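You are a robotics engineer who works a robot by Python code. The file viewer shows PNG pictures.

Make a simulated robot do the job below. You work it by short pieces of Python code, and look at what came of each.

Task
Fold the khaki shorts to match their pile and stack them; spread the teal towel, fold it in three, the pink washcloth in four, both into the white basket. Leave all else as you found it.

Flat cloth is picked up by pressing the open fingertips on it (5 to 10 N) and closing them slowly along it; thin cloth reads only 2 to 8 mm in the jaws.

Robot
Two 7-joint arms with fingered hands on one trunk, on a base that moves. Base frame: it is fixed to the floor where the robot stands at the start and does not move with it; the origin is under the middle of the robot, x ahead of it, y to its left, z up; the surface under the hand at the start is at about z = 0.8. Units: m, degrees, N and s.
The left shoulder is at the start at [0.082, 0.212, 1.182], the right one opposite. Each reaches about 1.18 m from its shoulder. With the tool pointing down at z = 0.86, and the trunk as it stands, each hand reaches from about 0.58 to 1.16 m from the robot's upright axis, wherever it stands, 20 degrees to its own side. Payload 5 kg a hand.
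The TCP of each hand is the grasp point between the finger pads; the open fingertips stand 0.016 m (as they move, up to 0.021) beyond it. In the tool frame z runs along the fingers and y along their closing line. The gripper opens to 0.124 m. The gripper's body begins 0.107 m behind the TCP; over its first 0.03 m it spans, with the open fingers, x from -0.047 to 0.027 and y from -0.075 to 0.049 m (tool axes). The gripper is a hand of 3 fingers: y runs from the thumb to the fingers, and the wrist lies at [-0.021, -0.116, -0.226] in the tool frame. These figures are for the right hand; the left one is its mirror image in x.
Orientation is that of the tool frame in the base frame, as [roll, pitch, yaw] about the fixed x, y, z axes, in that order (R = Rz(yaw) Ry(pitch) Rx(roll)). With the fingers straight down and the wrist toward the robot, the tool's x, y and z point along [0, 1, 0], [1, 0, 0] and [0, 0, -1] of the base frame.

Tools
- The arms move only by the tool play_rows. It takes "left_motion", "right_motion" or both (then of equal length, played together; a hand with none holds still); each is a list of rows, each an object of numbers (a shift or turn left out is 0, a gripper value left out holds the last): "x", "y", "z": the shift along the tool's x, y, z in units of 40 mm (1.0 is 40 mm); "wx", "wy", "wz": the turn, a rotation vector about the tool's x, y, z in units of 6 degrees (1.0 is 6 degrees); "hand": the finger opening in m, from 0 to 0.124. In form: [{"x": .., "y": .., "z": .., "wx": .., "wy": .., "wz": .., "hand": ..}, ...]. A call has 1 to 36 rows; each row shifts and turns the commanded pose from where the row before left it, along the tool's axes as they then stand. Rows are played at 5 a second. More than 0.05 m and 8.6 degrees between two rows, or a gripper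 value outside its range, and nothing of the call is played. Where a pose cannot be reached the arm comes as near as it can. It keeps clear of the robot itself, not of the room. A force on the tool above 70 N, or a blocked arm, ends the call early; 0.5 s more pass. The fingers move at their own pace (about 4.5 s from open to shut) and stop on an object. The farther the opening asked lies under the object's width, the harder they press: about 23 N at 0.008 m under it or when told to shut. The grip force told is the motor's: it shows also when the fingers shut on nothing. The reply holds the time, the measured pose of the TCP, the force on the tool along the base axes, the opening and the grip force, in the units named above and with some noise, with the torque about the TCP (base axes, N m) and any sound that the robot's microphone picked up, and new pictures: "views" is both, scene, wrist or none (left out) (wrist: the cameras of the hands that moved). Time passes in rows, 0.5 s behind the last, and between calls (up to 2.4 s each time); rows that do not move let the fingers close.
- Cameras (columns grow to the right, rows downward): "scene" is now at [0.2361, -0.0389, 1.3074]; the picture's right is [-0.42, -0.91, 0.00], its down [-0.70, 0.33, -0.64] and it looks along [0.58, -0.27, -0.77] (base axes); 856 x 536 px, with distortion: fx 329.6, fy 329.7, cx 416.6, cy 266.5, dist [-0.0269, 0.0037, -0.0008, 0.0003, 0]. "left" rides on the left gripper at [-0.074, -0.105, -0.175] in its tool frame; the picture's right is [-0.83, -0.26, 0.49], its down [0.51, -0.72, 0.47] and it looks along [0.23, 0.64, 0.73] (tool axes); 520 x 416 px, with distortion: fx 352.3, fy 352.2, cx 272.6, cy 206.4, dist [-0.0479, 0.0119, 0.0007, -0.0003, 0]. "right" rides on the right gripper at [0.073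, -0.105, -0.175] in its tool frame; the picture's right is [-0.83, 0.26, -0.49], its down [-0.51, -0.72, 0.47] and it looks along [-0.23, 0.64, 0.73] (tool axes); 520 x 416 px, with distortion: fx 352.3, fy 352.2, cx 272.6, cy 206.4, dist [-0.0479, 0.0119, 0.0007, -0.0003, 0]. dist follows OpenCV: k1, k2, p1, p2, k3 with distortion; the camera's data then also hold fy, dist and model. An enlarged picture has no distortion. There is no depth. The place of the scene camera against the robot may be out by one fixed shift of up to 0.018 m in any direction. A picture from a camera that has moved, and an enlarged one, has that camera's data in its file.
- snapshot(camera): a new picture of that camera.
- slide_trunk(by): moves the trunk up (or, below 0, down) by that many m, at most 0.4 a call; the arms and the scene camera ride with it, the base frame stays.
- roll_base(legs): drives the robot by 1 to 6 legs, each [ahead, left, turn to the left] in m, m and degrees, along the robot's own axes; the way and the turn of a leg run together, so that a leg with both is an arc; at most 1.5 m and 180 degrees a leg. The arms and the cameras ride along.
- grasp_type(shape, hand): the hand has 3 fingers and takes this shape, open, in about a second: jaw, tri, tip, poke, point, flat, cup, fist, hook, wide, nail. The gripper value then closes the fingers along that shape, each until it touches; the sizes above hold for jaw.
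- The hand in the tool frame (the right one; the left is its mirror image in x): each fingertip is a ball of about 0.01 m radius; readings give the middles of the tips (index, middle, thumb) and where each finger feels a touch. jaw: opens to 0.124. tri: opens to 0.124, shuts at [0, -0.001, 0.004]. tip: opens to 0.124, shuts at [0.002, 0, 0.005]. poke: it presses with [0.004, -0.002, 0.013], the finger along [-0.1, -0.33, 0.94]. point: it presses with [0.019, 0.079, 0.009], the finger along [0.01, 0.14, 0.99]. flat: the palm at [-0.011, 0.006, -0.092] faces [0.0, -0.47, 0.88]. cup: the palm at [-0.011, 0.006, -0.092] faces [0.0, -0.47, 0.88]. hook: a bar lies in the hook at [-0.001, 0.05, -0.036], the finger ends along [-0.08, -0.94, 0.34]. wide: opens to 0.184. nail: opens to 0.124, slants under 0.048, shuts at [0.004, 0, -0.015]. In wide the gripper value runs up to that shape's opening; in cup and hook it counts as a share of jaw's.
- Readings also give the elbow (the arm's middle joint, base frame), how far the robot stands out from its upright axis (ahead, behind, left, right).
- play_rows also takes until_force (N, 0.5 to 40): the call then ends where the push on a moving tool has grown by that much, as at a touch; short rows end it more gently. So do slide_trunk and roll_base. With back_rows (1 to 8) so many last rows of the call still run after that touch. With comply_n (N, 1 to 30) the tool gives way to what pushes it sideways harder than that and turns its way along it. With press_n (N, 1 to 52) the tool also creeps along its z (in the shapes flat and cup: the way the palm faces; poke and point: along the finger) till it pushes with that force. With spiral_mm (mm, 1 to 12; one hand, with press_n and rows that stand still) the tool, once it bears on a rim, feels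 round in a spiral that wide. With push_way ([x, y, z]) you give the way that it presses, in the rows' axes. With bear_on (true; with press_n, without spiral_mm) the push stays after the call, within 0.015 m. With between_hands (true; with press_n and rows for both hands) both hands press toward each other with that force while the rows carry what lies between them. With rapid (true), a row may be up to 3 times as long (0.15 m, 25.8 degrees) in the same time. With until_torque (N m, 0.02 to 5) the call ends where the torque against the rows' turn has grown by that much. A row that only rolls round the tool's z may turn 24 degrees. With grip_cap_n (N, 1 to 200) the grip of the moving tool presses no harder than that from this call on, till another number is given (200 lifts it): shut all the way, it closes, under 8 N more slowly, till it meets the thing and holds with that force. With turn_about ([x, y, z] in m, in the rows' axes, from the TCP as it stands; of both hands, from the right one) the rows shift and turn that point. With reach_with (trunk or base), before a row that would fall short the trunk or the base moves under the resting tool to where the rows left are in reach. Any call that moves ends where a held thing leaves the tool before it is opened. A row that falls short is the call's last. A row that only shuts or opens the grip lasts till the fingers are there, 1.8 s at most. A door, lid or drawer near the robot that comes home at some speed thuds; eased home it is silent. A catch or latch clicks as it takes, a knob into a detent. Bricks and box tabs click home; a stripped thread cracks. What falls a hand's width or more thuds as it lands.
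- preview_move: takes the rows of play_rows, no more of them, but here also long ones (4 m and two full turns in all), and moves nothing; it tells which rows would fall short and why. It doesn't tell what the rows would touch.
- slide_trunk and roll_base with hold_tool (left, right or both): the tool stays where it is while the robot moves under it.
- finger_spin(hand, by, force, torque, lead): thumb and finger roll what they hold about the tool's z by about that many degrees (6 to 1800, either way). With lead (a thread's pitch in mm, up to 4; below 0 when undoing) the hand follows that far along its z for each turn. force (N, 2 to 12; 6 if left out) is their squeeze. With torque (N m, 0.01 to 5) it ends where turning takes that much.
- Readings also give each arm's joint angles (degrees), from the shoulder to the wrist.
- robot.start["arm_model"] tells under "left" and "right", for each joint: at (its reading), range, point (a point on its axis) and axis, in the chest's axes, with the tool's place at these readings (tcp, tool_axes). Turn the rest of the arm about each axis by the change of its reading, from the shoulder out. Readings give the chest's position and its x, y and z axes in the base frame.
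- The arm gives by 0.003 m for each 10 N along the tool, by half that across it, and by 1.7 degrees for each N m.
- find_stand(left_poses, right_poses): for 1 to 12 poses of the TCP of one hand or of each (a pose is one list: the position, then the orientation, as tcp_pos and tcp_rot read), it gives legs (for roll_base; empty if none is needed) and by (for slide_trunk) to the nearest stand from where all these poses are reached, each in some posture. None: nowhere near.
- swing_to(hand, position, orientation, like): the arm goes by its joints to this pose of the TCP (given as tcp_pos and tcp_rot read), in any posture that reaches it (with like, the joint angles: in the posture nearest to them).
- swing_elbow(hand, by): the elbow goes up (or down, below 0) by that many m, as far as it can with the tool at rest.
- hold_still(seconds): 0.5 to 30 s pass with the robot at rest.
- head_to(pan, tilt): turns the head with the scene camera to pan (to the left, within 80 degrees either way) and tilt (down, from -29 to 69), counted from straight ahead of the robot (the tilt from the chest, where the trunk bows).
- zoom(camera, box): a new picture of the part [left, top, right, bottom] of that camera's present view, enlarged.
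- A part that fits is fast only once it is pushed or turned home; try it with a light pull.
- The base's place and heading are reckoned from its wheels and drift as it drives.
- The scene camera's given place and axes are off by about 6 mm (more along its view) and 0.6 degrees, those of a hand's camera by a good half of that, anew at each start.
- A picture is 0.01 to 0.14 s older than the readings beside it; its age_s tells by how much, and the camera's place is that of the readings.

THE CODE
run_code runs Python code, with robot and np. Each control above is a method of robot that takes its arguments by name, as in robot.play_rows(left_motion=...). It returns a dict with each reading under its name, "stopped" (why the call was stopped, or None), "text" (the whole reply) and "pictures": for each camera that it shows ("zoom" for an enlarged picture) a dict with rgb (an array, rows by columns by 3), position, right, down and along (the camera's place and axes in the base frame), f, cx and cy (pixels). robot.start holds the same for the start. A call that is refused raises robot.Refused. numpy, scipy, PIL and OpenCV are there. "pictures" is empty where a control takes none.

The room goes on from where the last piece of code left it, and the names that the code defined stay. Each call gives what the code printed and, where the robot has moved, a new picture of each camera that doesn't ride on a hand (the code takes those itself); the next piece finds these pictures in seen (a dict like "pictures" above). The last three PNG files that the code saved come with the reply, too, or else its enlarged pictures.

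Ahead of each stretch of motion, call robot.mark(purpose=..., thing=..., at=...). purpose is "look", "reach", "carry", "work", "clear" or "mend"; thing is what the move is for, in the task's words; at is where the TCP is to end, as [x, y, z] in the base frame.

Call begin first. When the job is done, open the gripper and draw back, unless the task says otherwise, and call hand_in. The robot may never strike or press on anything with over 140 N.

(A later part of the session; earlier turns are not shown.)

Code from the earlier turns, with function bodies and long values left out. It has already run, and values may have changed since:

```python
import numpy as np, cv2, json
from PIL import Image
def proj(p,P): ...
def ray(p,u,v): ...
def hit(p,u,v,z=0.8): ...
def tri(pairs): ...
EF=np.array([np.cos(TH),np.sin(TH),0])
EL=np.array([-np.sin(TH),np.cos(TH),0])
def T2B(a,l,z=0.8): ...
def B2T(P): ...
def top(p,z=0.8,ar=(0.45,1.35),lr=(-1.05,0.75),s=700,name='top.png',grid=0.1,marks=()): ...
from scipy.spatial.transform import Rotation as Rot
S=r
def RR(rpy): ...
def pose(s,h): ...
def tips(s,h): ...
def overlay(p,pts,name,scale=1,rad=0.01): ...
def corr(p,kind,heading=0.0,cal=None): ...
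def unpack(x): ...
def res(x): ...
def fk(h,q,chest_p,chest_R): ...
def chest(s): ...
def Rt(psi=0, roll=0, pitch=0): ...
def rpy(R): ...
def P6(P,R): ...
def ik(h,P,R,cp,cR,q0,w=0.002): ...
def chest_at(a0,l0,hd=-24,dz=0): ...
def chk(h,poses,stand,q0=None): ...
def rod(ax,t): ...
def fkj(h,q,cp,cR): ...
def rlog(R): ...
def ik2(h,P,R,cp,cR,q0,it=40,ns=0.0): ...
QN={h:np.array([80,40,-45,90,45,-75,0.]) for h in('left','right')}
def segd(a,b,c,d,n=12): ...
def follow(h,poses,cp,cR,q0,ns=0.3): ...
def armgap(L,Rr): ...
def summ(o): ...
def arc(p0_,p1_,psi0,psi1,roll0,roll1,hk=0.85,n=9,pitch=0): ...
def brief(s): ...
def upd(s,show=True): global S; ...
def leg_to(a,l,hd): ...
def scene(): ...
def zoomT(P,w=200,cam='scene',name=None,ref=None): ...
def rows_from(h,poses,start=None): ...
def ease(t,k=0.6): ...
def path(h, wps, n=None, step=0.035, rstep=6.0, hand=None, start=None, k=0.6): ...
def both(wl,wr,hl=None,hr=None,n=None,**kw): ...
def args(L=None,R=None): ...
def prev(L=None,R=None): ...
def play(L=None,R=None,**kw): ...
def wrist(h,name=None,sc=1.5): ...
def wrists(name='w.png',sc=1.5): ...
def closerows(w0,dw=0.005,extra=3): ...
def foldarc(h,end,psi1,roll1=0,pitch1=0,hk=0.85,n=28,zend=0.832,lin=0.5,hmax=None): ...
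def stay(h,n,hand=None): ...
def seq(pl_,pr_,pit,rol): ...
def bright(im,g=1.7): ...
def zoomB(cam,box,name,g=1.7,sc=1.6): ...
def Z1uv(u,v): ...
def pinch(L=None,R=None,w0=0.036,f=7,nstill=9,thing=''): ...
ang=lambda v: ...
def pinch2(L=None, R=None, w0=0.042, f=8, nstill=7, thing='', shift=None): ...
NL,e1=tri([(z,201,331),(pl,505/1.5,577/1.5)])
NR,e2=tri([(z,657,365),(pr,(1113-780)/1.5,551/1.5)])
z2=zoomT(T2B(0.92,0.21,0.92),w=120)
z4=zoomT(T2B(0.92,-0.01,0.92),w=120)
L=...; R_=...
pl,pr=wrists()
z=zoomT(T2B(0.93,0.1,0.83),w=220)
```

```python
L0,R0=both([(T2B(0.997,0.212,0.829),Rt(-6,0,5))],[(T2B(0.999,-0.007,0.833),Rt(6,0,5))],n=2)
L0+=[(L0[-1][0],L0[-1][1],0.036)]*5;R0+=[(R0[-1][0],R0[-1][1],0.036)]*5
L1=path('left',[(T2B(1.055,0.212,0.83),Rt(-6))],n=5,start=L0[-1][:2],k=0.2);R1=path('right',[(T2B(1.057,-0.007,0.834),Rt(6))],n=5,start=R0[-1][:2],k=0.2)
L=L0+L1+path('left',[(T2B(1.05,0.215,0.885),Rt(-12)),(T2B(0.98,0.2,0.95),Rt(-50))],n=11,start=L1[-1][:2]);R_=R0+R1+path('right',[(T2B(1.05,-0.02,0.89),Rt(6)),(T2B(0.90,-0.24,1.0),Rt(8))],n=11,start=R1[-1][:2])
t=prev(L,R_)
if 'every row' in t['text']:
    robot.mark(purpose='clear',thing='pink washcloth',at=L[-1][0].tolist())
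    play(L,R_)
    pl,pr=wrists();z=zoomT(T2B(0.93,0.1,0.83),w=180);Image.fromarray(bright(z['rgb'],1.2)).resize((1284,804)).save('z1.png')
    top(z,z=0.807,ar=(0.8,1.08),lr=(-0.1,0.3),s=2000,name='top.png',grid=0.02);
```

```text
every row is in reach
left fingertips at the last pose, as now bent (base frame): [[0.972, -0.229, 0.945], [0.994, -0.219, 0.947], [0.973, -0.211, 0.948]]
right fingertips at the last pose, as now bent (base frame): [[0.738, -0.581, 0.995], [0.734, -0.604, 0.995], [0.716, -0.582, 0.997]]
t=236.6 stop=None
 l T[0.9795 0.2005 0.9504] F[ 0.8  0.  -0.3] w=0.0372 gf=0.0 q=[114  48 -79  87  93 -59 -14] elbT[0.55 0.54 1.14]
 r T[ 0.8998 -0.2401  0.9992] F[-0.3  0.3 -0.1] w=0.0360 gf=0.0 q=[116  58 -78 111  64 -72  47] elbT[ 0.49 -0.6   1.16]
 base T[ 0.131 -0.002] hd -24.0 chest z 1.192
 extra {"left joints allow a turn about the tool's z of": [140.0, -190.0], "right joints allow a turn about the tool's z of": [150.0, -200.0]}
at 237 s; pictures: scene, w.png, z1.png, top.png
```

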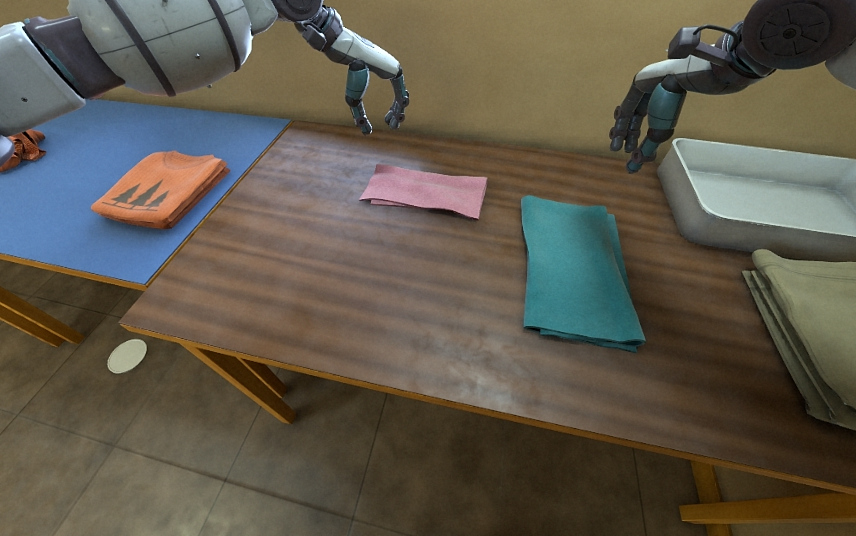

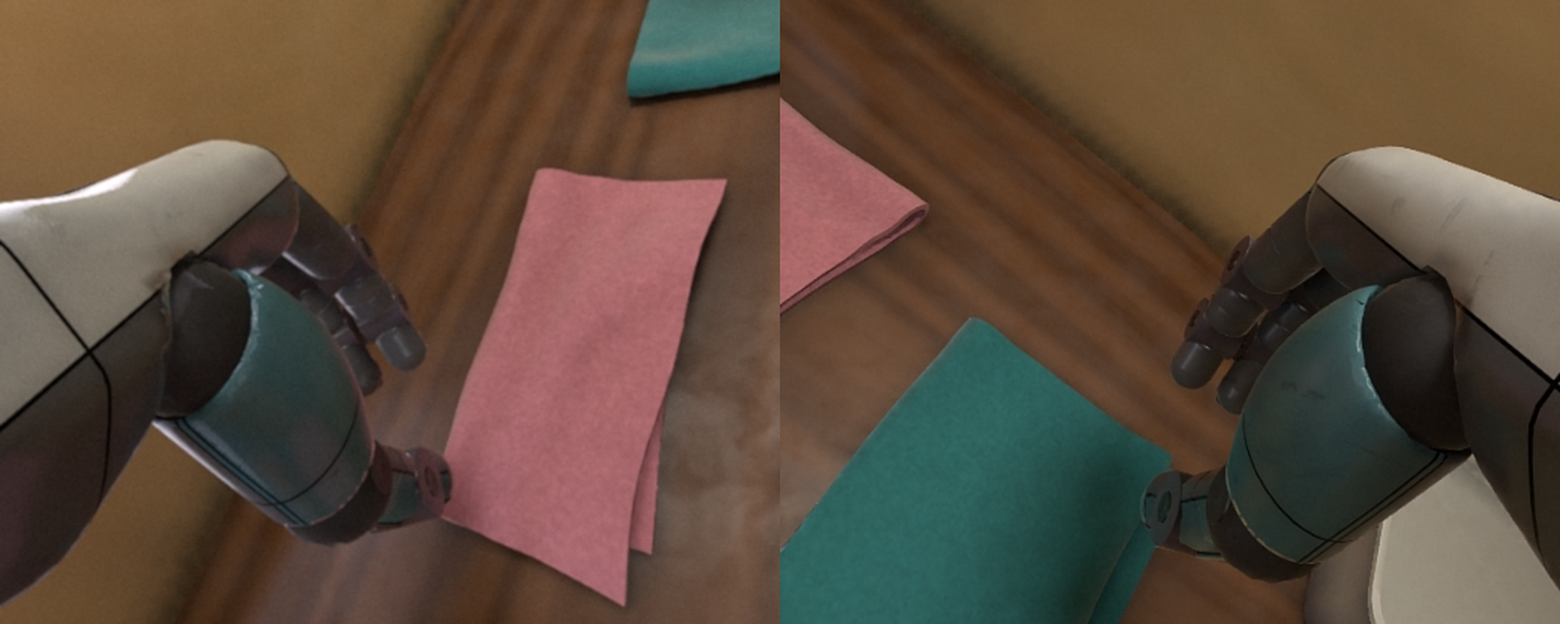

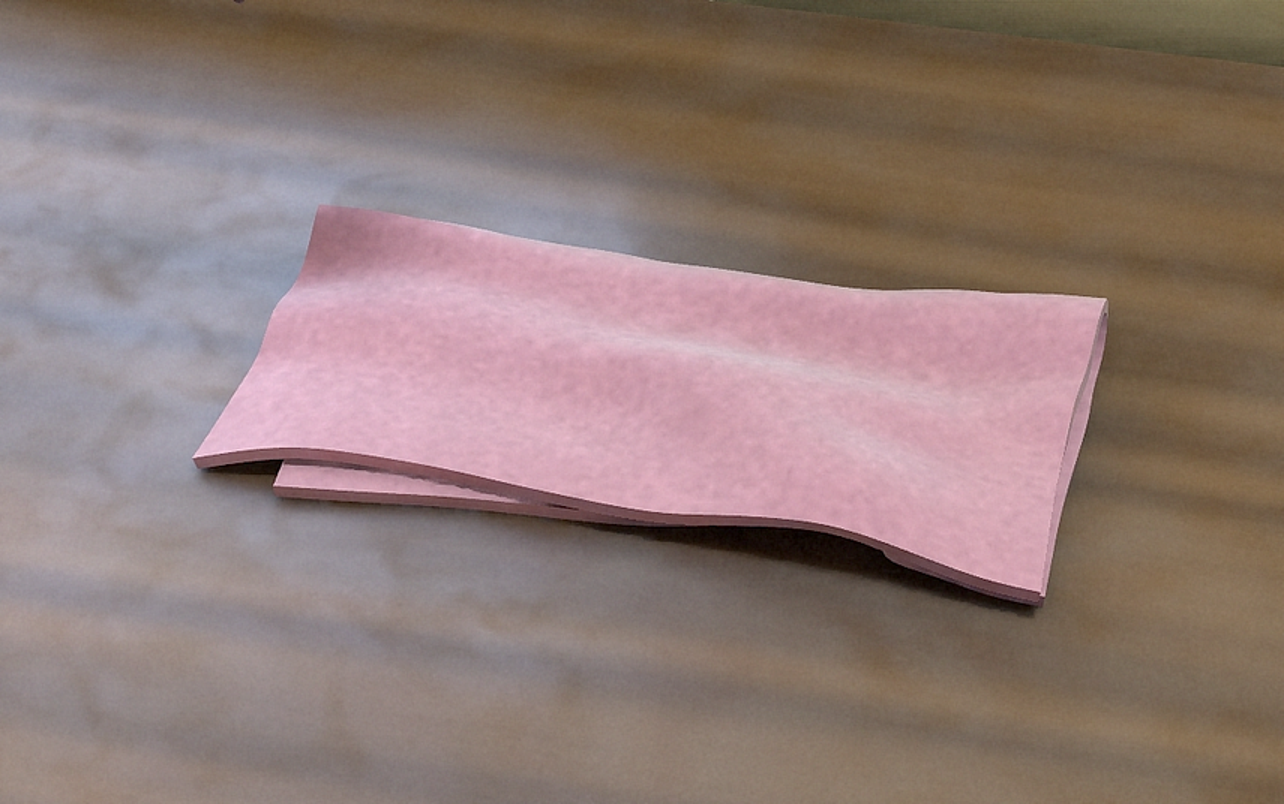

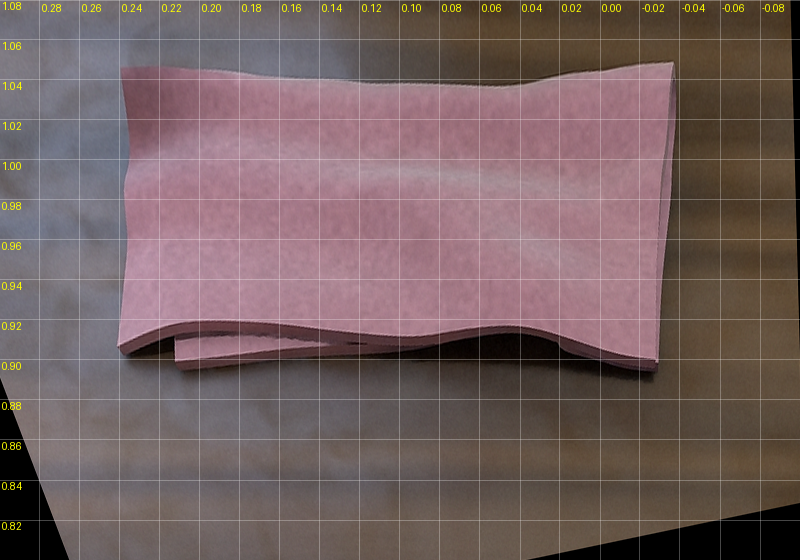

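```python
L=path('left',[(T2B(0.965,0.125,0.89),Rt(-82)),(T2B(0.958,0.105,0.855),Rt(-90))],hand=0.064)
t=prev(L)
robot.mark(purpose='reach',thing='pink washcloth, middle of the strip',at=T2B(0.958,0.105,0.82).tolist())
play(L)
pl=wrist('left','l.png');mk=[B2T(x) for x in tips(S,'left')];print(np.round(mk,4))
top(pl,z=0.81,ar=(0.85,1.08),lr=(-0.1,0.3),s=2000,name='t1.png',grid=0.02,marks=mk);
```

```text
every row is in reach
left fingertips at the last pose, as now bent (base frame): [[0.9, -0.316, 0.849], [0.921, -0.326, 0.849], [0.93, -0.267, 0.852]]
t=238.7 stop=None
 l T[0.9578 0.1052 0.8543] F[ 0.5  0.2 -0.3] w=0.0624 gf=0.0 q=[106  36 -77  75 108 -69 -58] elbT[0.61 0.46 1.08]
 r T[ 0.9    -0.24    0.9989] F[-0.1  0.1 -0.1] w=0.0360 gf=0.0 q=[116  58 -78 111  63 -72  47] elbT[ 0.49 -0.6   1.16]
 base T[ 0.131 -0.002] hd -24.0 chest z 1.193
 extra {"left joints allow a turn about the tool's z of": [120.0, -210.0]}
[[0.9491 0.0639 0.8494]
 [0.974  0.0642 0.8491]
 [0.9575 0.1476 0.8512]]
at 239 s; pictures: scene, l.png, t1.png
```

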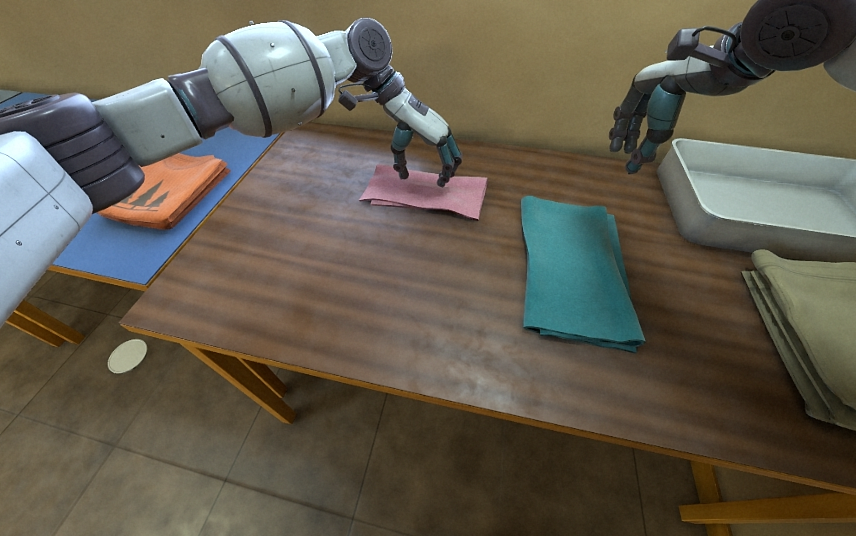

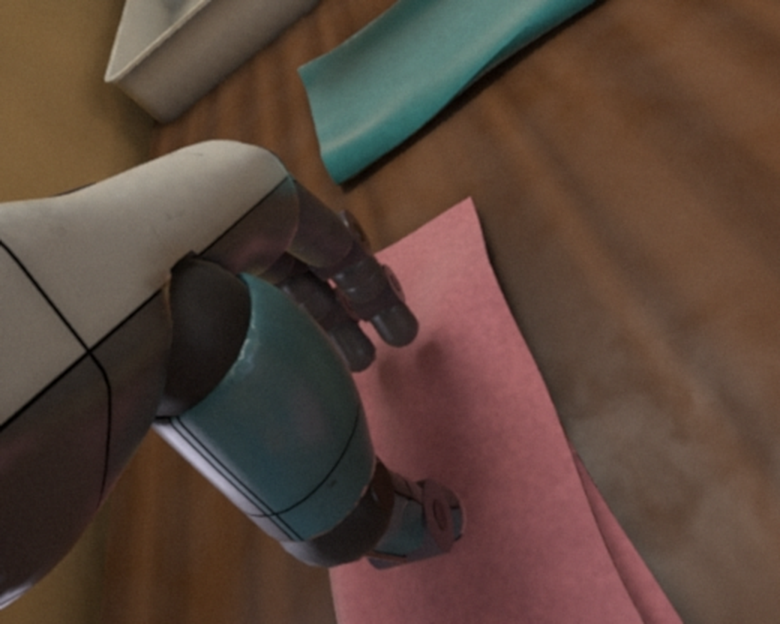

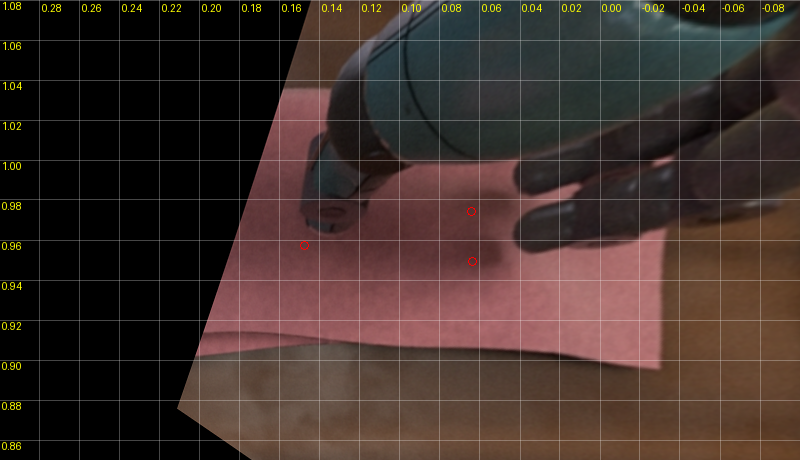

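```python
L=path('left',[(T2B(0.961,0.102,0.834),Rt(-90,-1))],n=2)
ok=pinch2(L,None,w0=0.064,nstill=7,f=9,thing='pink washcloth, pinch the middle')
pl=wrist('left','l.png');z=zoomT(T2B(0.95,0.1,0.83),w=150,name='z1.png')
```

```text
t=240.6 stop=None
 l T[0.9614 0.1017 0.8205] F[0.4 2.  8.6] w=0.0634 gf=0.0 q=[103  34 -76  72 108 -68 -61] elbT[0.61 0.45 1.06]
 r T[ 0.8992 -0.2399  0.9995] F[-0.1  0.2 -0.1] w=0.0360 gf=0.1 q=[116  58 -78 111  63 -72  47] elbT[ 0.49 -0.6   1.16]
 base T[ 0.131 -0.002] hd -24.0 chest z 1.193
 extra {'left_mean force': [0.7, 0.86, 5.21], 'right_mean force': [-0.12, 0.29, -0.2], "left joints allow a turn about the tool's z of": [120.0, -210.0]}
t=245.5 stop=None
 l T[0.9613 0.0997 0.8195] F[ 1.6 -2.1  9.5] w=0.0144 gf=22.3 q=[103  34 -76  72 108 -68 -61] elbT[0.61 0.45 1.06]
 r T[ 0.899  -0.2406  0.9997] F[-0.1  0.3 -0.1] w=0.0360 gf=0.1 q=[116  58 -78 111  63 -72  47] elbT[ 0.49 -0.6   1.16]
 base T[ 0.131 -0.002] hd -24.0 chest z 1.193
 extra {'left_mean force': [-0.01, -1.26, 8.75], 'right_mean force': [-0.08, 0.29, -0.19], "left joints allow a turn about the tool's z of": [120.0, -210.0]}
at 246 s; pictures: scene, l.png, z1.png
```

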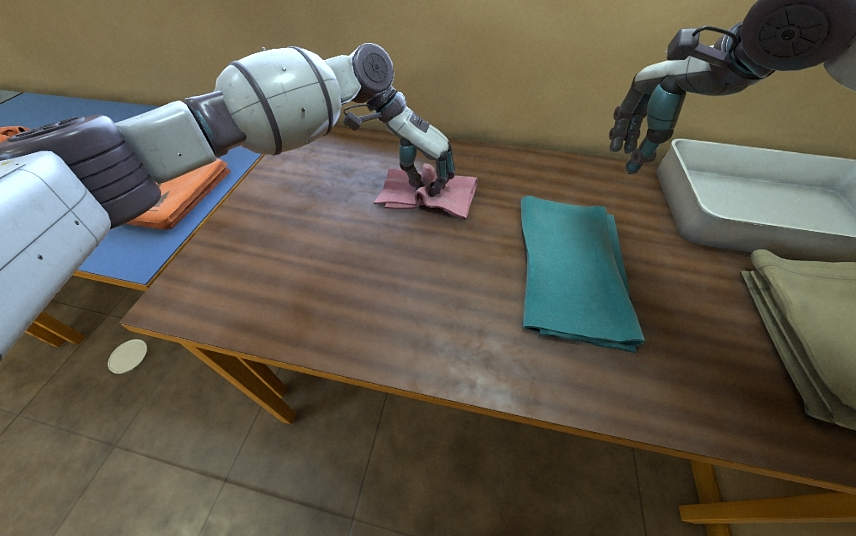

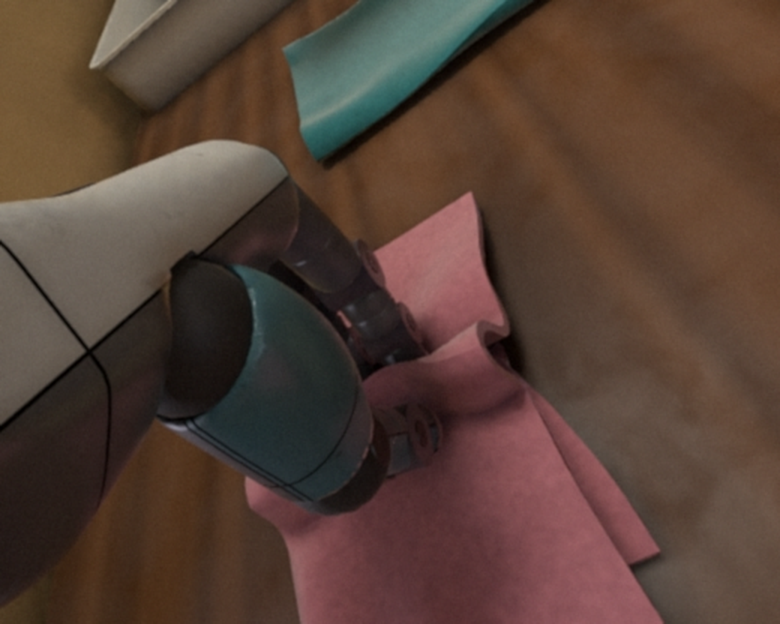

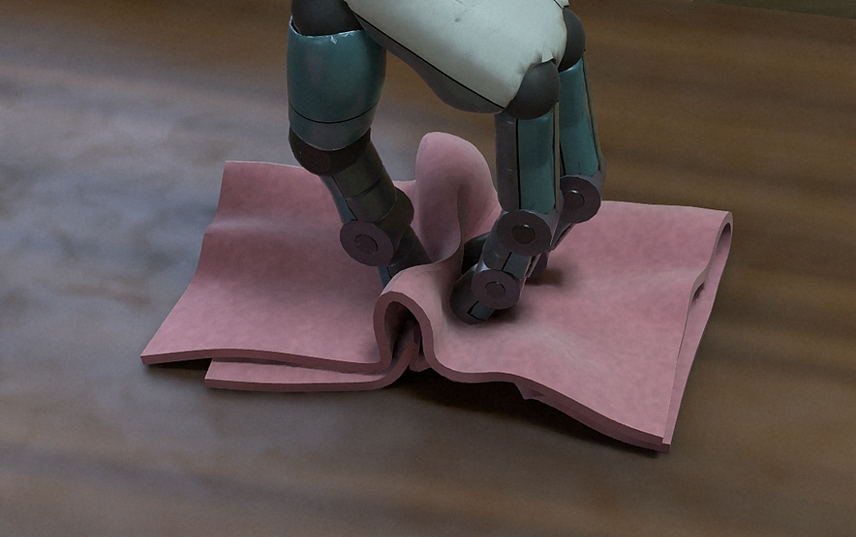

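```python
L=path('left',[(T2B(0.958,0.102,0.90),Rt(-90,0)),(T2B(0.93,0.13,0.96),Rt(-90,12)),(T2B(0.89,0.18,0.965),Rt(-90,28))],n=13,k=0.7)
t=prev(L)
robot.mark(purpose='work',thing='pink washcloth, second fold',at=T2B(0.89,0.03,0.84).tolist())
play(L)
pl=wrist('left','l.png');z=zoomT(T2B(0.88,0.19,0.9),w=170);Image.fromarray(bright(z['rgb'],1.4)).save('z1.png');pr=wrist('right','r.png')
```

```text
every row is in reach
left fingertips at the last pose, as now bent (base frame): [[0.874, -0.204, 0.948], [0.896, -0.213, 0.949], [0.889, -0.187, 0.964]]
t=248.7 stop=None
 l T[0.8896 0.1803 0.9595] F[ 0.7 -0.1 -0.8] w=0.0077 gf=23.0 q=[120  40 -85  90  95 -88 -40] elbT[0.6  0.49 1.18]
 r T[ 0.8999 -0.2399  0.9991] F[-0.4  0.2 -0.1] w=0.0360 gf=0.1 q=[116  58 -78 111  63 -72  47] elbT[ 0.49 -0.6   1.16]
 base T[ 0.131 -0.002] hd -24.0 chest z 1.193
 extra {"left joints allow a turn about the tool's z of": [130.0, -200.0]}
at 250 s; pictures: scene, l.png, z1.png, r.png
```

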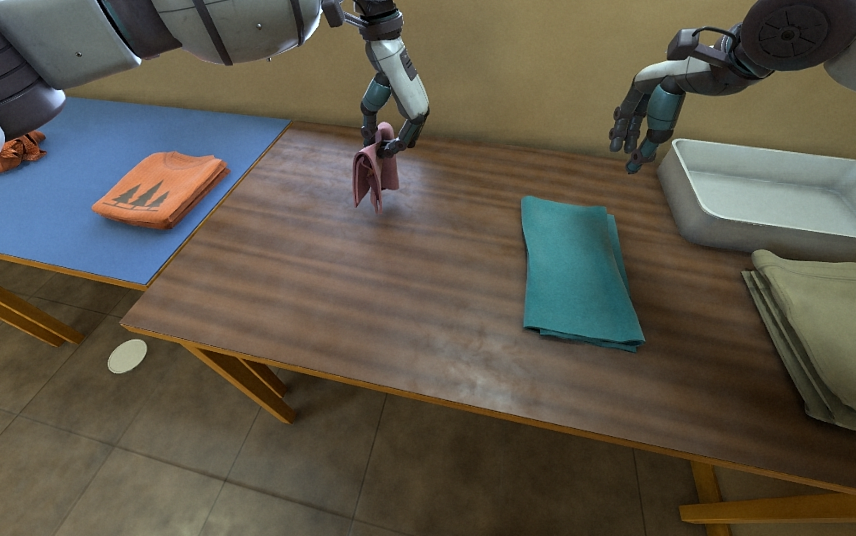

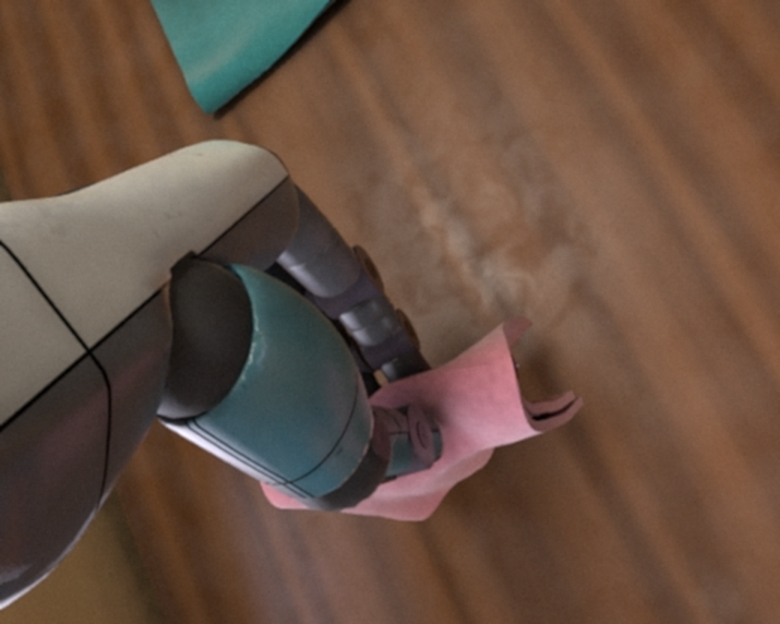

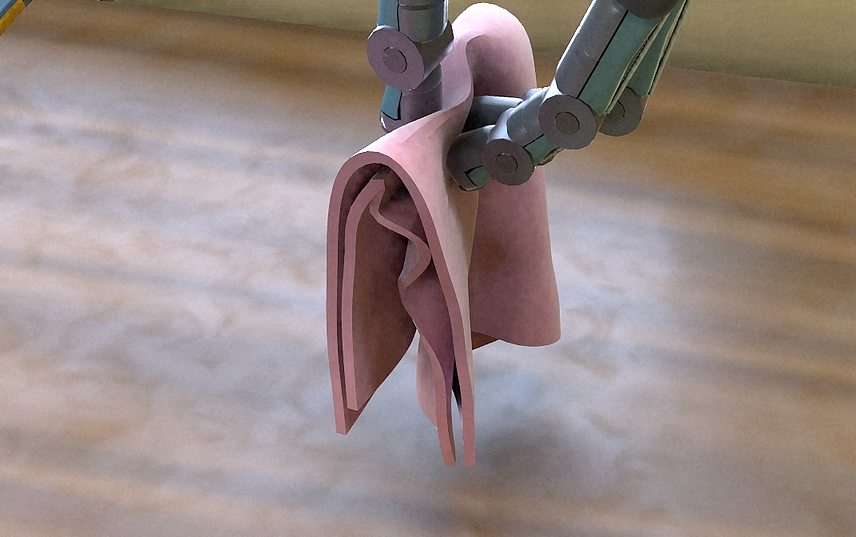

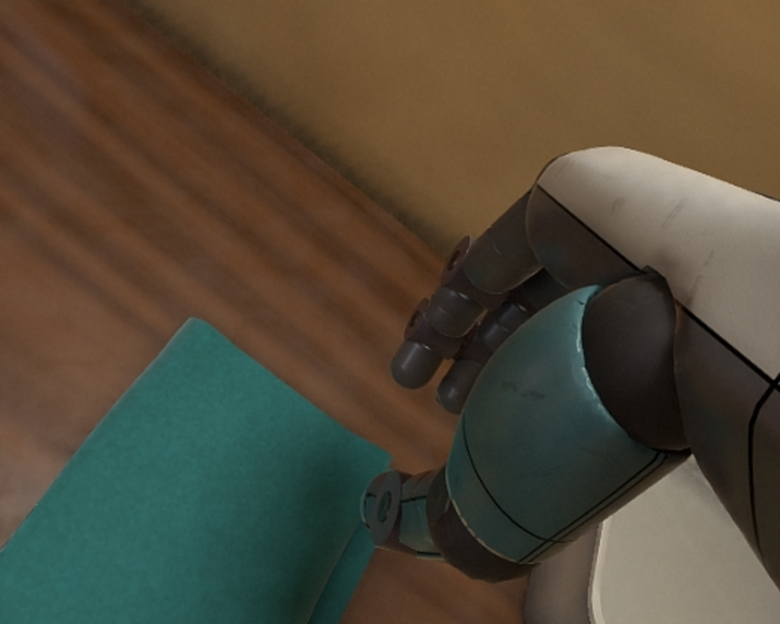

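```python
L=path('left',[(T2B(0.89,0.15,0.925),Rt(-90,28)),(T2B(0.89,0.09,0.878),Rt(-90,28)),(T2B(0.89,0.04,0.848),Rt(-90,26)),(T2B(0.89,0.01,0.842),Rt(-90,24))],n=11,k=0.4)
t=prev(L)
play(L)
pl=wrist('left','l.png');z=zoomT(T2B(0.88,0.05,0.83),w=170);Image.fromarray(bright(z['rgb'],1.2)).save('z1.png')
```

```text
every row is in reach
left fingertips at the last pose, as now bent (base frame): [[0.808, -0.36, 0.833], [0.829, -0.367, 0.834], [0.822, -0.34, 0.844]]
t=252.8 stop=None
 l T[0.8913 0.0101 0.8417] F[ 0.5  0.1 -0.4] w=0.0074 gf=22.9 q=[113  25 -88  84  89 -76 -32] elbT[0.65 0.38 1.12]
 r T[ 0.8998 -0.2397  0.9993] F[-0.2  0.2 -0.2] w=0.0360 gf=0.0 q=[116  58 -78 111  63 -72  47] elbT[ 0.49 -0.6   1.16]
 base T[ 0.131 -0.002] hd -24.0 chest z 1.193
 extra {"left joints allow a turn about the tool's z of": [130.0, -180.0]}
at 253 s; pictures: scene, l.png, z1.png
```

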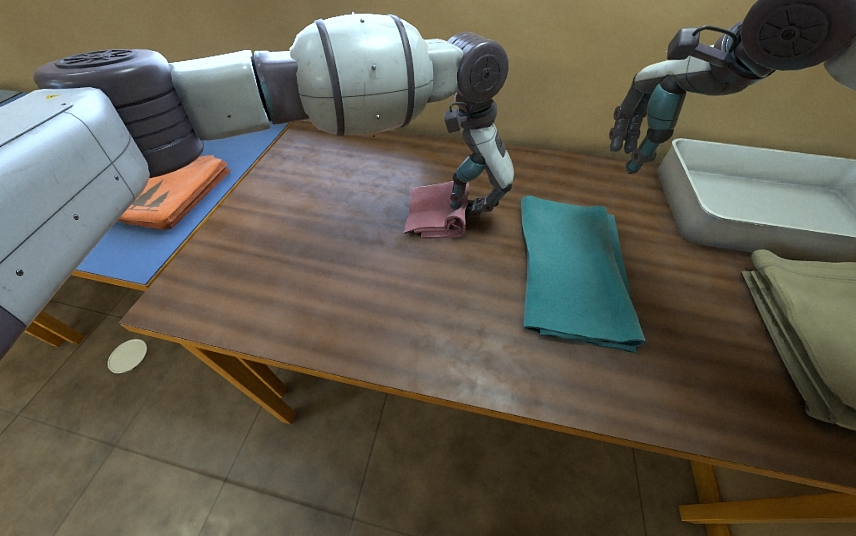

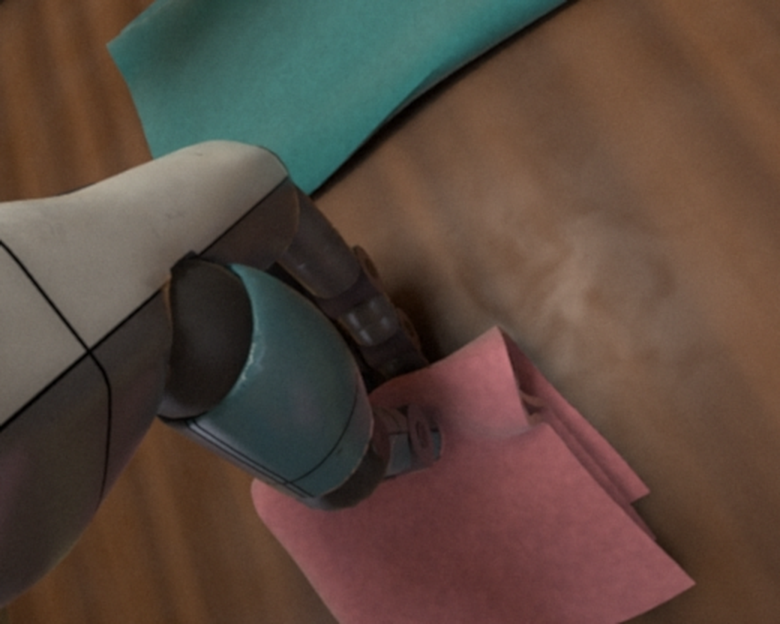

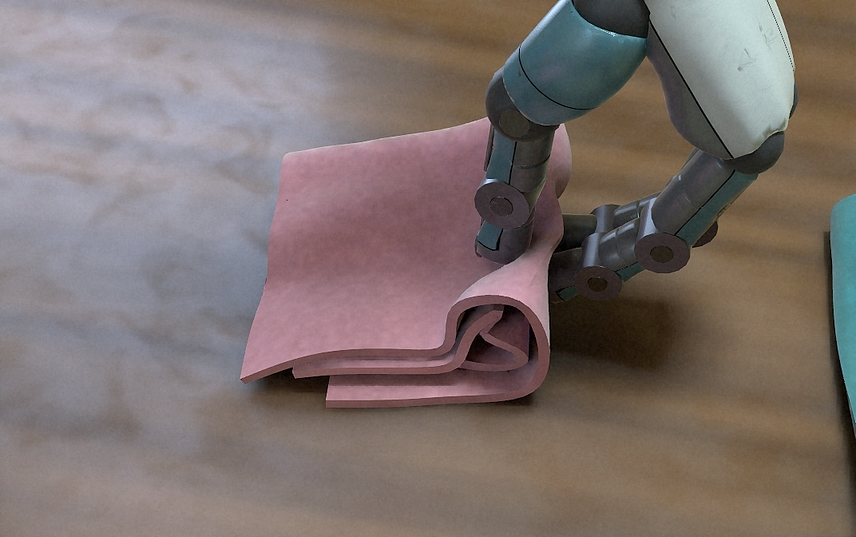

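```python
def pair(ca,cl,z,psi,half=0.11,toe=5,roll=0,pitch=0):
    d=np.array([-np.sin(np.radians(psi)),np.cos(np.radians(psi))])*half
    return (T2B(ca+d[0],cl+d[1],z),Rt(psi-toe,roll,pitch)),(T2B(ca-d[0],cl-d[1],z),Rt(psi+toe,roll,pitch))
sq=[pair(0.815,-0.14,0.86,-90),pair(0.815,-0.14,0.82,-90),pair(0.82,-0.2,1.0,-90),pair(0.88,-0.33,1.08,-65),pair(0.97,-0.48,1.08,-35),pair(1.08,-0.645,1.08,0),pair(1.11,-0.645,0.99,0),pair(0.995,-0.645,0.84,0)]
Lp=[s[0] for s in sq];Rp=[s[1] for s in sq]
for st in [(0.13,0,-24),(0.17,-0.1,-45),(0.17,-0.2,-45),(0.2,-0.15,-55),(0.2,-0.05,-55),(0.2,-0.15,-65),(0.15,-0.25,-50),(0.22,-0.25,-55)]:
    cp,cR=chest_at(*st)
    Lo=follow('left',Lp,cp,cR,QN['left']);Ro=follow('right',Rp,cp,cR,np.array([110,50,-85,110,30,-80,110.]))
    print(st,'L',[int(x['m']) if x['e']<0.002 else -round(x['e'],2) for x in Lo],'R',[int(x['m']) if x['e']<0.002 else -round(x['e'],2) for x in Ro],'Relb l>%.2f'%min(B2T(x['pts'][3])[1] for x in Ro),'gap %.2f'%armgap(Lo,Ro))
```

```text
(0.13, 0, -24) L [37, 37, 30, 21, 1, np.float64(-0.35), np.float64(-0.35), np.float64(-0.36)] R [1, np.float64(-0.0), 6, 4, 31, np.float64(-0.02), np.float64(-0.05), np.float64(-0.06)] Relb l>-0.66 gap 0.09
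(0.17, -0.1, -45) L [44, 45, 37, 39, 38, 25, 23, 30] R [1, 1, 6, 12, 31, 6, np.float64(-0.01), 51] Relb l>-0.74 gap 0.10
(0.17, -0.2, -45) L [42, 44, 35, 38, 38, 28, 34, 32] R [np.float64(-0.01), np.float64(-0.01), 4, 12, 28, 41, 32, 57] Relb l>-0.81 gap 0.08
(0.2, -0.15, -55) L [33, 34, 34, 36, 34, 24, 30, 29] R [np.float64(-0.01), np.float64(-0.0), 6, 14, 31, 24, np.float64(-0.01), 47] Relb l>-0.77 gap 0.11
(0.2, -0.05, -55) L [35, 36, 37, 38, 35, 27, 33, 30] R [1, 1, 10, 15, 34, np.float64(-0.02), np.float64(-0.05), np.float64(-0.05)] Relb l>-0.69 gap 0.09
(0.2, -0.15, -65) L [30, 31, 30, 33, 32, 21, 28, 28] R [np.float64(-0.04), np.float64(-0.04), 3, 16, 34, np.float64(-0.02), np.float64(-0.03), np.float64(-0.08)] Relb l>-0.74 gap 0.09
(0.15, -0.25, -50) L [42, 45, 32, 36, 36, 27, 34, 33] R [np.float64(-0.03), np.float64(-0.03), 4, 14, 28, 33, 17, 47] Relb l>-0.82 gap 0.07
(0.22, -0.25, -55) L [31, 32, 30, 32, 32, 22, 29, 28] R [np.float64(-0.06), np.float64(-0.06), 1, 14, 28, 38, 33, 49] Relb l>-0.85 gap 0.08
at 253 s; pictures: none, as the robot has not moved
```

```python
def best(h,P,R,cp,cR):
    b=None
    for q0 in ([110,50,-85,110,30,-80,110.],[140,60,-120,120,10,-80,140.],[100,100,-90,120,20,-60,150.],[150,30,-110,110,-20,-80,160.]):
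        o=follow(h,[(P,R),(P,R)],cp,cR,np.array(q0))[-1]
        sc=o['m']-1000*o['e']
        if b is None or sc>b[0]: b=(sc,o)
    return b[1]
for st in [(0.13,0,-24,0),(0.13,0,-24,0.15),(0.1,0,-45,0),(0.12,0.1,-55,0),(0.17,-0.17,-45,0.15)]:
    cp,cR=chest_at(*st)
    for psi in(-85,-65,-50):
        o=best('right',T2B(0.71,-0.14,0.82),Rt(psi,-8),cp,cR);print(st,psi,'m',int(o['m']),'e',round(o['e'],3),o['q'].round(0),B2T(o['pts'][3]).round(2))
for psi in(-85,-65,-50):
    t=prev(R=[(T2B(0.74,-0.2,0.95),Rt(psi/2)),(T2B(0.71,-0.14,0.86),Rt(psi,-8)),(T2B(0.71,-0.14,0.82),Rt(psi,-8))])
```

```text
(0.13, 0, -24, 0) -85 m 1 e 0.005 [ 123.   28. -113.  118.   78. -114.  171.] [ 0.65 -0.41  1.18]
(0.13, 0, -24, 0) -65 m 5 e 0.0 [ 127.   29. -118.  124.   69. -109.  160.] [ 0.65 -0.42  1.21]
(0.13, 0, -24, 0) -50 m 5 e 0.0 [ 124.   33. -115.  128.   57. -109.  145.] [ 0.63 -0.45  1.19]
(0.13, 0, -24, 0.15) -85 m 1 e 0.004 [ 104.   28. -109.  108.   61. -114.  171.] [ 0.63 -0.41  1.19]
(0.13, 0, -24, 0.15) -65 m 1 e 0.0 [ 102.   31. -108.  114.   46. -114.  153.] [ 0.61 -0.43  1.18]
(0.13, 0, -24, 0.15) -50 m 2 e 0.0 [  96.   35. -103.  118.   33. -113.  135.] [ 0.58 -0.46  1.15]
(0.1, 0, -45, 0) -85 m 8 e 0.0 [ 130.   -0. -118.  101.   82. -104.  164.] [ 0.56 -0.37  1.24]
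(0.1, 0, -45, 0) -65 m 10 e 0.0 [ 127.    4. -115.  108.   67. -105.  147.] [ 0.55 -0.4   1.22]
(0.1, 0, -45, 0) -50 m 12 e 0.0 [ 124.    9. -112.  112.   57. -103.  133.] [ 0.53 -0.44  1.19]
(0.12, 0.1, -55, 0) -85 m 9 e 0.0 [ 128.    1. -115.  103.   73. -105.  155.] [ 0.5  -0.35  1.22]
(0.12, 0.1, -55, 0) -65 m 11 e 0.0 [ 124.    7. -112.  109.   58. -104.  138.] [ 0.48 -0.39  1.19]
(0.12, 0.1, -55, 0) -50 m 13 e 0.0 [ 120.   12. -108.  113.   48. -101.  122.] [ 0.46 -0.42  1.16]
(0.17, -0.17, -45, 0.15) -85 m 1 e 0.003 [ 105.  -15. -115.   87.   69. -114.  171.] [ 0.63 -0.41  1.19]
(0.17, -0.17, -45, 0.15) -65 m 1 e 0.0 [ 104.  -12. -114.   94.   56. -114.  155.] [ 0.62 -0.43  1.18]
(0.17, -0.17, -45, 0.15) -50 m 2 e 0.0 [ 102.   -9. -113.   99.   45. -112.  141.] [ 0.62 -0.46  1.16]
right hand would fall short: row 3 (row 3: joint 3, 7 at its end (1 is at the shoulder); short by 0.031 m and 1.0 degrees; another posture of the arm reaches the last pose; with reach_with the robot looks for a place from which the rows are in reach)
right fingertips at the last pose, as now bent (base frame): [[0.591, -0.445, 0.819], [0.567, -0.437, 0.82], [0.601, -0.389, 0.813]]
every row is in reach
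right fingertips at the last pose, as now bent (base frame): [[0.601, -0.443, 0.819], [0.576, -0.445, 0.82], [0.591, -0.388, 0.813]]
every row is in reach
right fingertips at the last pose, as now bent (base frame): [[0.607, -0.44, 0.818], [0.584, -0.448, 0.82], [0.583, -0.389, 0.814]]
at 253 s; pictures: scene
```

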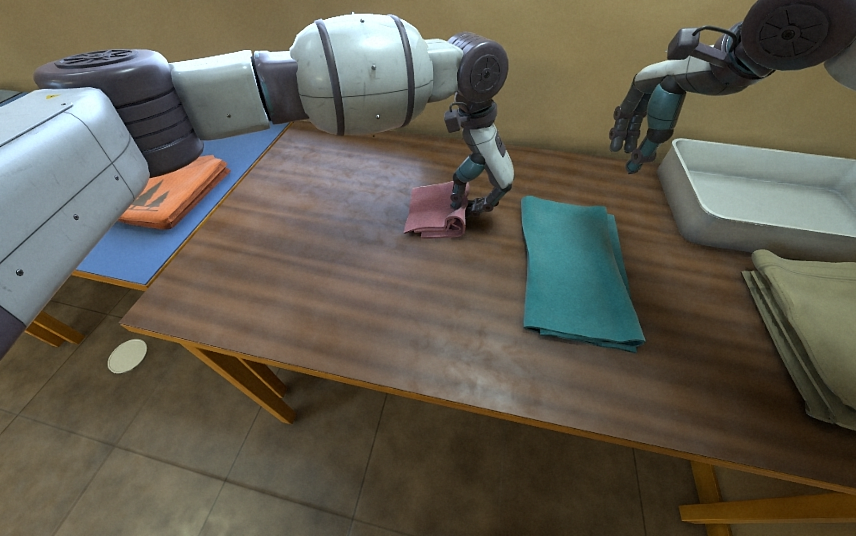

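```python
def Rx_(psi,th): return Rt(psi)@Rot.from_euler('x',th,degrees=True).as_matrix()
L0=path('left',[(T2B(0.891,0.004,0.842),Rt(-90,14))],n=5,hand=0.05)
L1=path('left',[(T2B(0.891,-0.03,0.846),Rt(-90,8))],n=3,start=L0[-1][:2],k=0.1)
L2=path('left',[(T2B(0.897,-0.05,0.89),Rt(-90,3)),(T2B(0.915,-0.11,0.895),Rx_(-92,-5)),(T2B(0.925,-0.146,0.862),Rx_(-92,-8))],n=14,start=L1[-1][:2],hand=0.066)
L=L0+L1+L2
R_=path('right',[(T2B(0.76,-0.24,0.96),Rt(-20)),(T2B(0.705,-0.18,0.90),Rx_(-52,-5)),(T2B(0.705,-0.152,0.862),Rx_(-65,-8))],n=len(L),hand=0.07)
print(np.round([np.linalg.norm(l[0]-r_[0]) for l,r_ in zip(L,R_)],2))
t=prev(L,R_)
Ldown=L+[(T2B(0.925,-0.146,0.82),Rx_(-92,-8),None)];Rdown=R_+[(T2B(0.705,-0.152,0.82),Rx_(-65,-8),None)]
t2=prev(Ldown,Rdown)
if 'every row' in t['text']:
    robot.mark(purpose='reach',thing='folded teal towel, long edge',at=L[-1][0].tolist())
    play(L,R_)
    pl,pr=wrists();mk=[B2T(x) for h in('left','right') for x in tips(S,h)];print(np.round(mk,4))
    top(pl,z=0.813,ar=(0.6,1.05),lr=(-0.35,-0.02),s=1800,name='t1.png',grid=0.02,marks=mk)
    top(pr,z=0.813,ar=(0.6,1.05),lr=(-0.35,-0.02),s=1800,name='t2.png',grid=0.02,marks=mk);
```

```text
[0.29 0.29 0.29 0.29 0.3  0.29 0.28 0.27 0.27 0.26 0.25 0.24 0.24 0.23
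 0.23 0.22 0.22 0.22 0.22 0.22 0.22 0.22]
every row is in reach
left fingertips at the last pose, as now bent (base frame): [[0.774, -0.519, 0.859], [0.795, -0.527, 0.859], [0.791, -0.498, 0.857]]
right fingertips at the last pose, as now bent (base frame): [[0.591, -0.452, 0.861], [0.566, -0.454, 0.861], [0.582, -0.397, 0.855]]
every row is in reach
left fingertips at the last pose, as now bent (base frame): [[0.774, -0.518, 0.817], [0.795, -0.527, 0.817], [0.79, -0.498, 0.815]]
right fingertips at the last pose, as now bent (base frame): [[0.591, -0.452, 0.819], [0.566, -0.454, 0.819], [0.582, -0.397, 0.813]]
t=257.6 stop=None
 l T[ 0.9251 -0.1457  0.8619] F[ 0.6  0.2 -0.1] w=0.0641 gf=0.1 q=[103  18 -75  74 102 -61 -47] elbT[0.66 0.33 1.05]
 r T[ 0.7045 -0.1514  0.863 ] F[-0.4  0.6  0. ] w=0.0674 gf=0.1 q=[ 126   34 -111  128   66 -115  160] elbT[ 0.63 -0.45  1.21]
 base T[ 0.131 -0.002] hd -24.0 chest z 1.193
 extra {"left joints allow a turn about the tool's z of": [120.0, -80.0], "right joints allow a turn about the tool's z of": [10.0, -130.0]}
[[ 0.9162 -0.1876  0.8626]
 [ 0.9392 -0.1895  0.8629]
 [ 0.9269 -0.1042  0.8517]
 [ 0.7322 -0.1888  0.8642]
 [ 0.7087 -0.1997  0.864 ]
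 [ 0.6854 -0.1104  0.8533]]
at 258 s; pictures: scene, w.png, t1.png, t2.png
```

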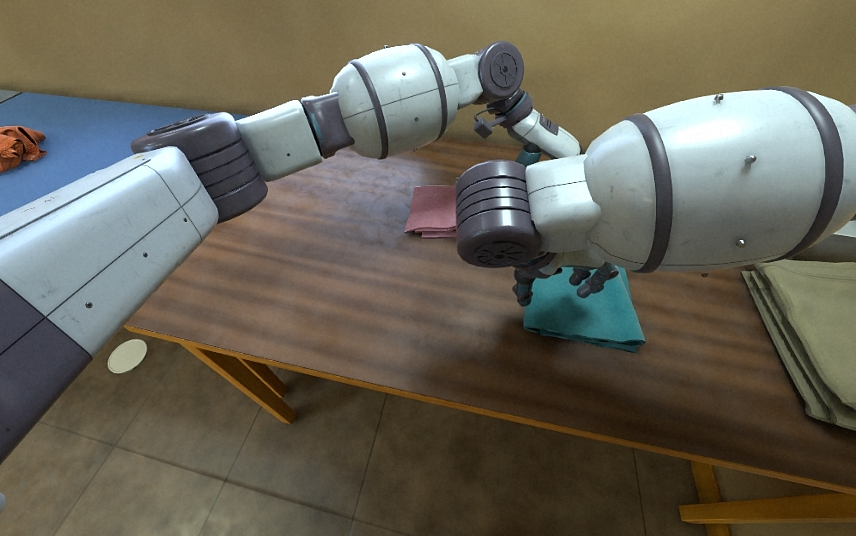

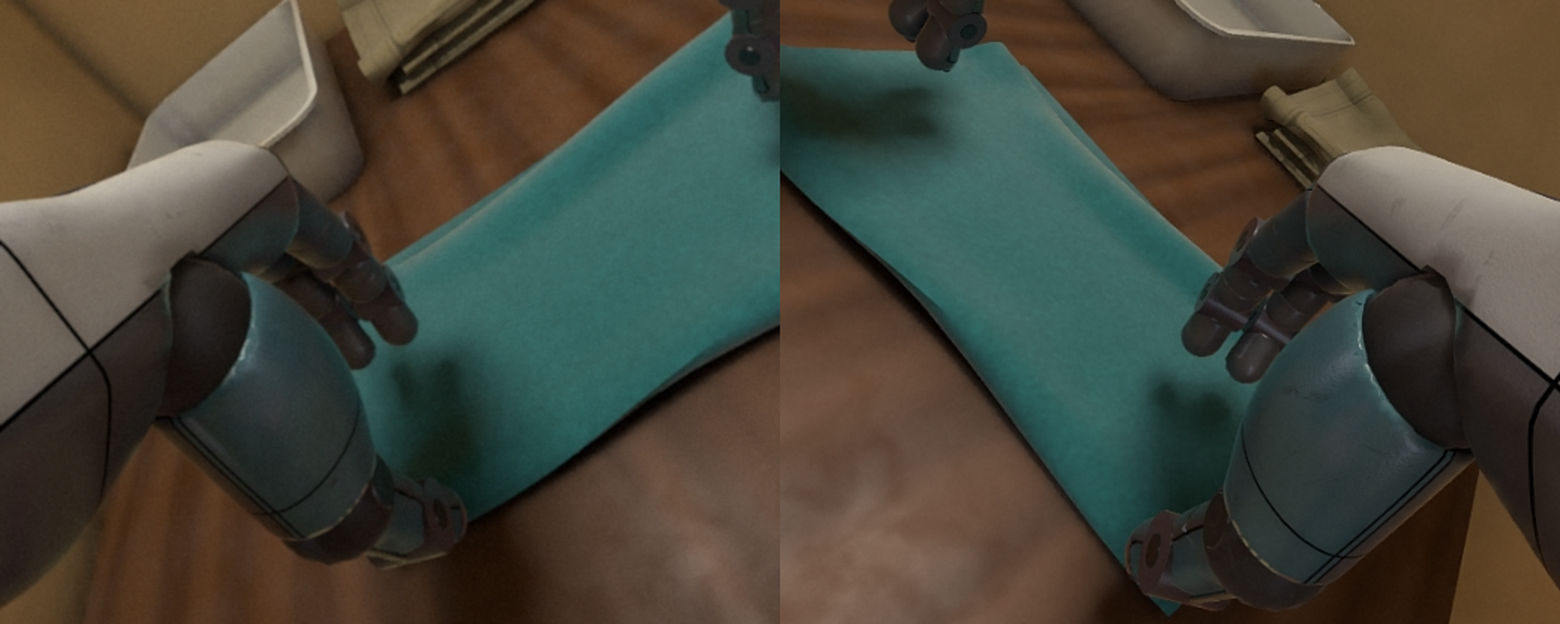

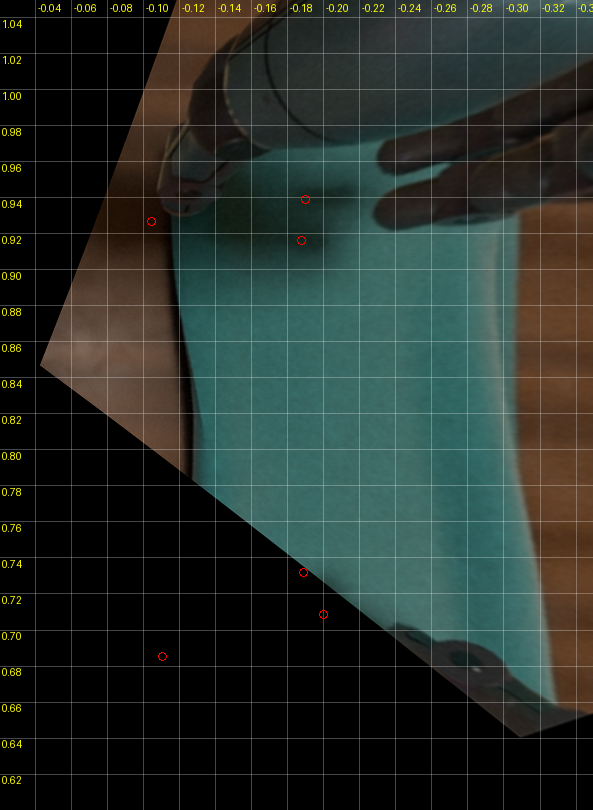

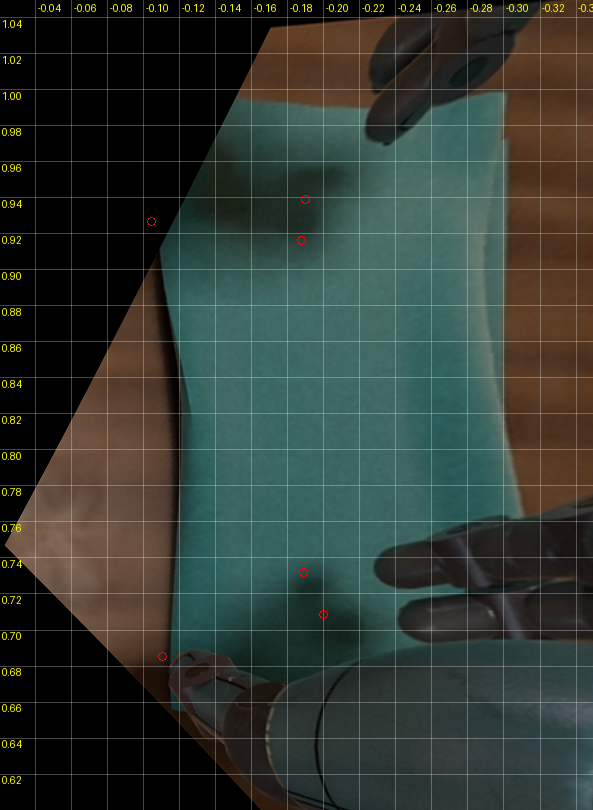

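```python
L,R_=both([(T2B(0.925,-0.141,0.832),Rx_(-92,-8))],[(T2B(0.706,-0.142,0.835),Rx_(-65,-7.5))],n=3)
sv=lambda psi:0.018*(np.cos(np.radians(psi))*EF+np.sin(np.radians(psi))*EL)
ok=pinch2(L,R_,w0=0.068,nstill=7,f=9,thing='folded teal towel, pinch all layers',shift=dict(left=sv(-92),right=sv(-65)))
pl,pr=wrists();z=zoomT(T2B(0.68,-0.18,0.82),w=170,name='z1.png')
```

```text
t=259.9 stop=None
 l T[ 0.9247 -0.1434  0.8211] F[2.3 0.5 9. ] w=0.0658 gf=0.0 q=[100  18 -75  72 101 -60 -49] elbT[0.65 0.32 1.03]
 r T[ 0.7062 -0.1436  0.8241] F[0.5 0.2 7.5] w=0.0698 gf=0.0 q=[ 122   33 -112  126   63 -113  160] elbT[ 0.63 -0.44  1.18]
 base T[ 0.131 -0.002] hd -24.0 chest z 1.193
 extra {'left_mean force': [1.91, 0.2, 8.26], 'left_touch': [None, None, [-0.0038, -0.0486, 0.0157]], 'right_mean force': [0.13, -0.05, 7.53], 'right_touch': [None, None, [0.0049, -0.0517, 0.0161]], "left joints allow a turn about the tool's z of": [120.0, -80.0], "right joints allow a turn about the tool's z of": [10.0, -120.0]}
t=263.4 stop=None
 l T[ 0.9235 -0.1622  0.8189] F[-0.6  0.8  9.2] w=0.0175 gf=22.9 q=[100  16 -74  71 100 -59 -49] elbT[0.65 0.31 1.02]
 r T[ 0.714  -0.159   0.8227] F[-0.   1.3  9.9] w=0.0163 gf=23.4 q=[ 122   34 -113  126   61 -113  158] elbT[ 0.63 -0.46  1.18]
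 base T[ 0.131 -0.002] hd -24.0 chest z 1.193
 extra {'left_mean force': [0.15, 0.85, 9.45], 'right_mean force': [0.48, 1.22, 8.89], "left joints allow a turn about the tool's z of": [90.0, -70.0], "right joints allow a turn about the tool's z of": [10.0, -120.0]}
at 263 s; pictures: scene, w.png, z1.png
```

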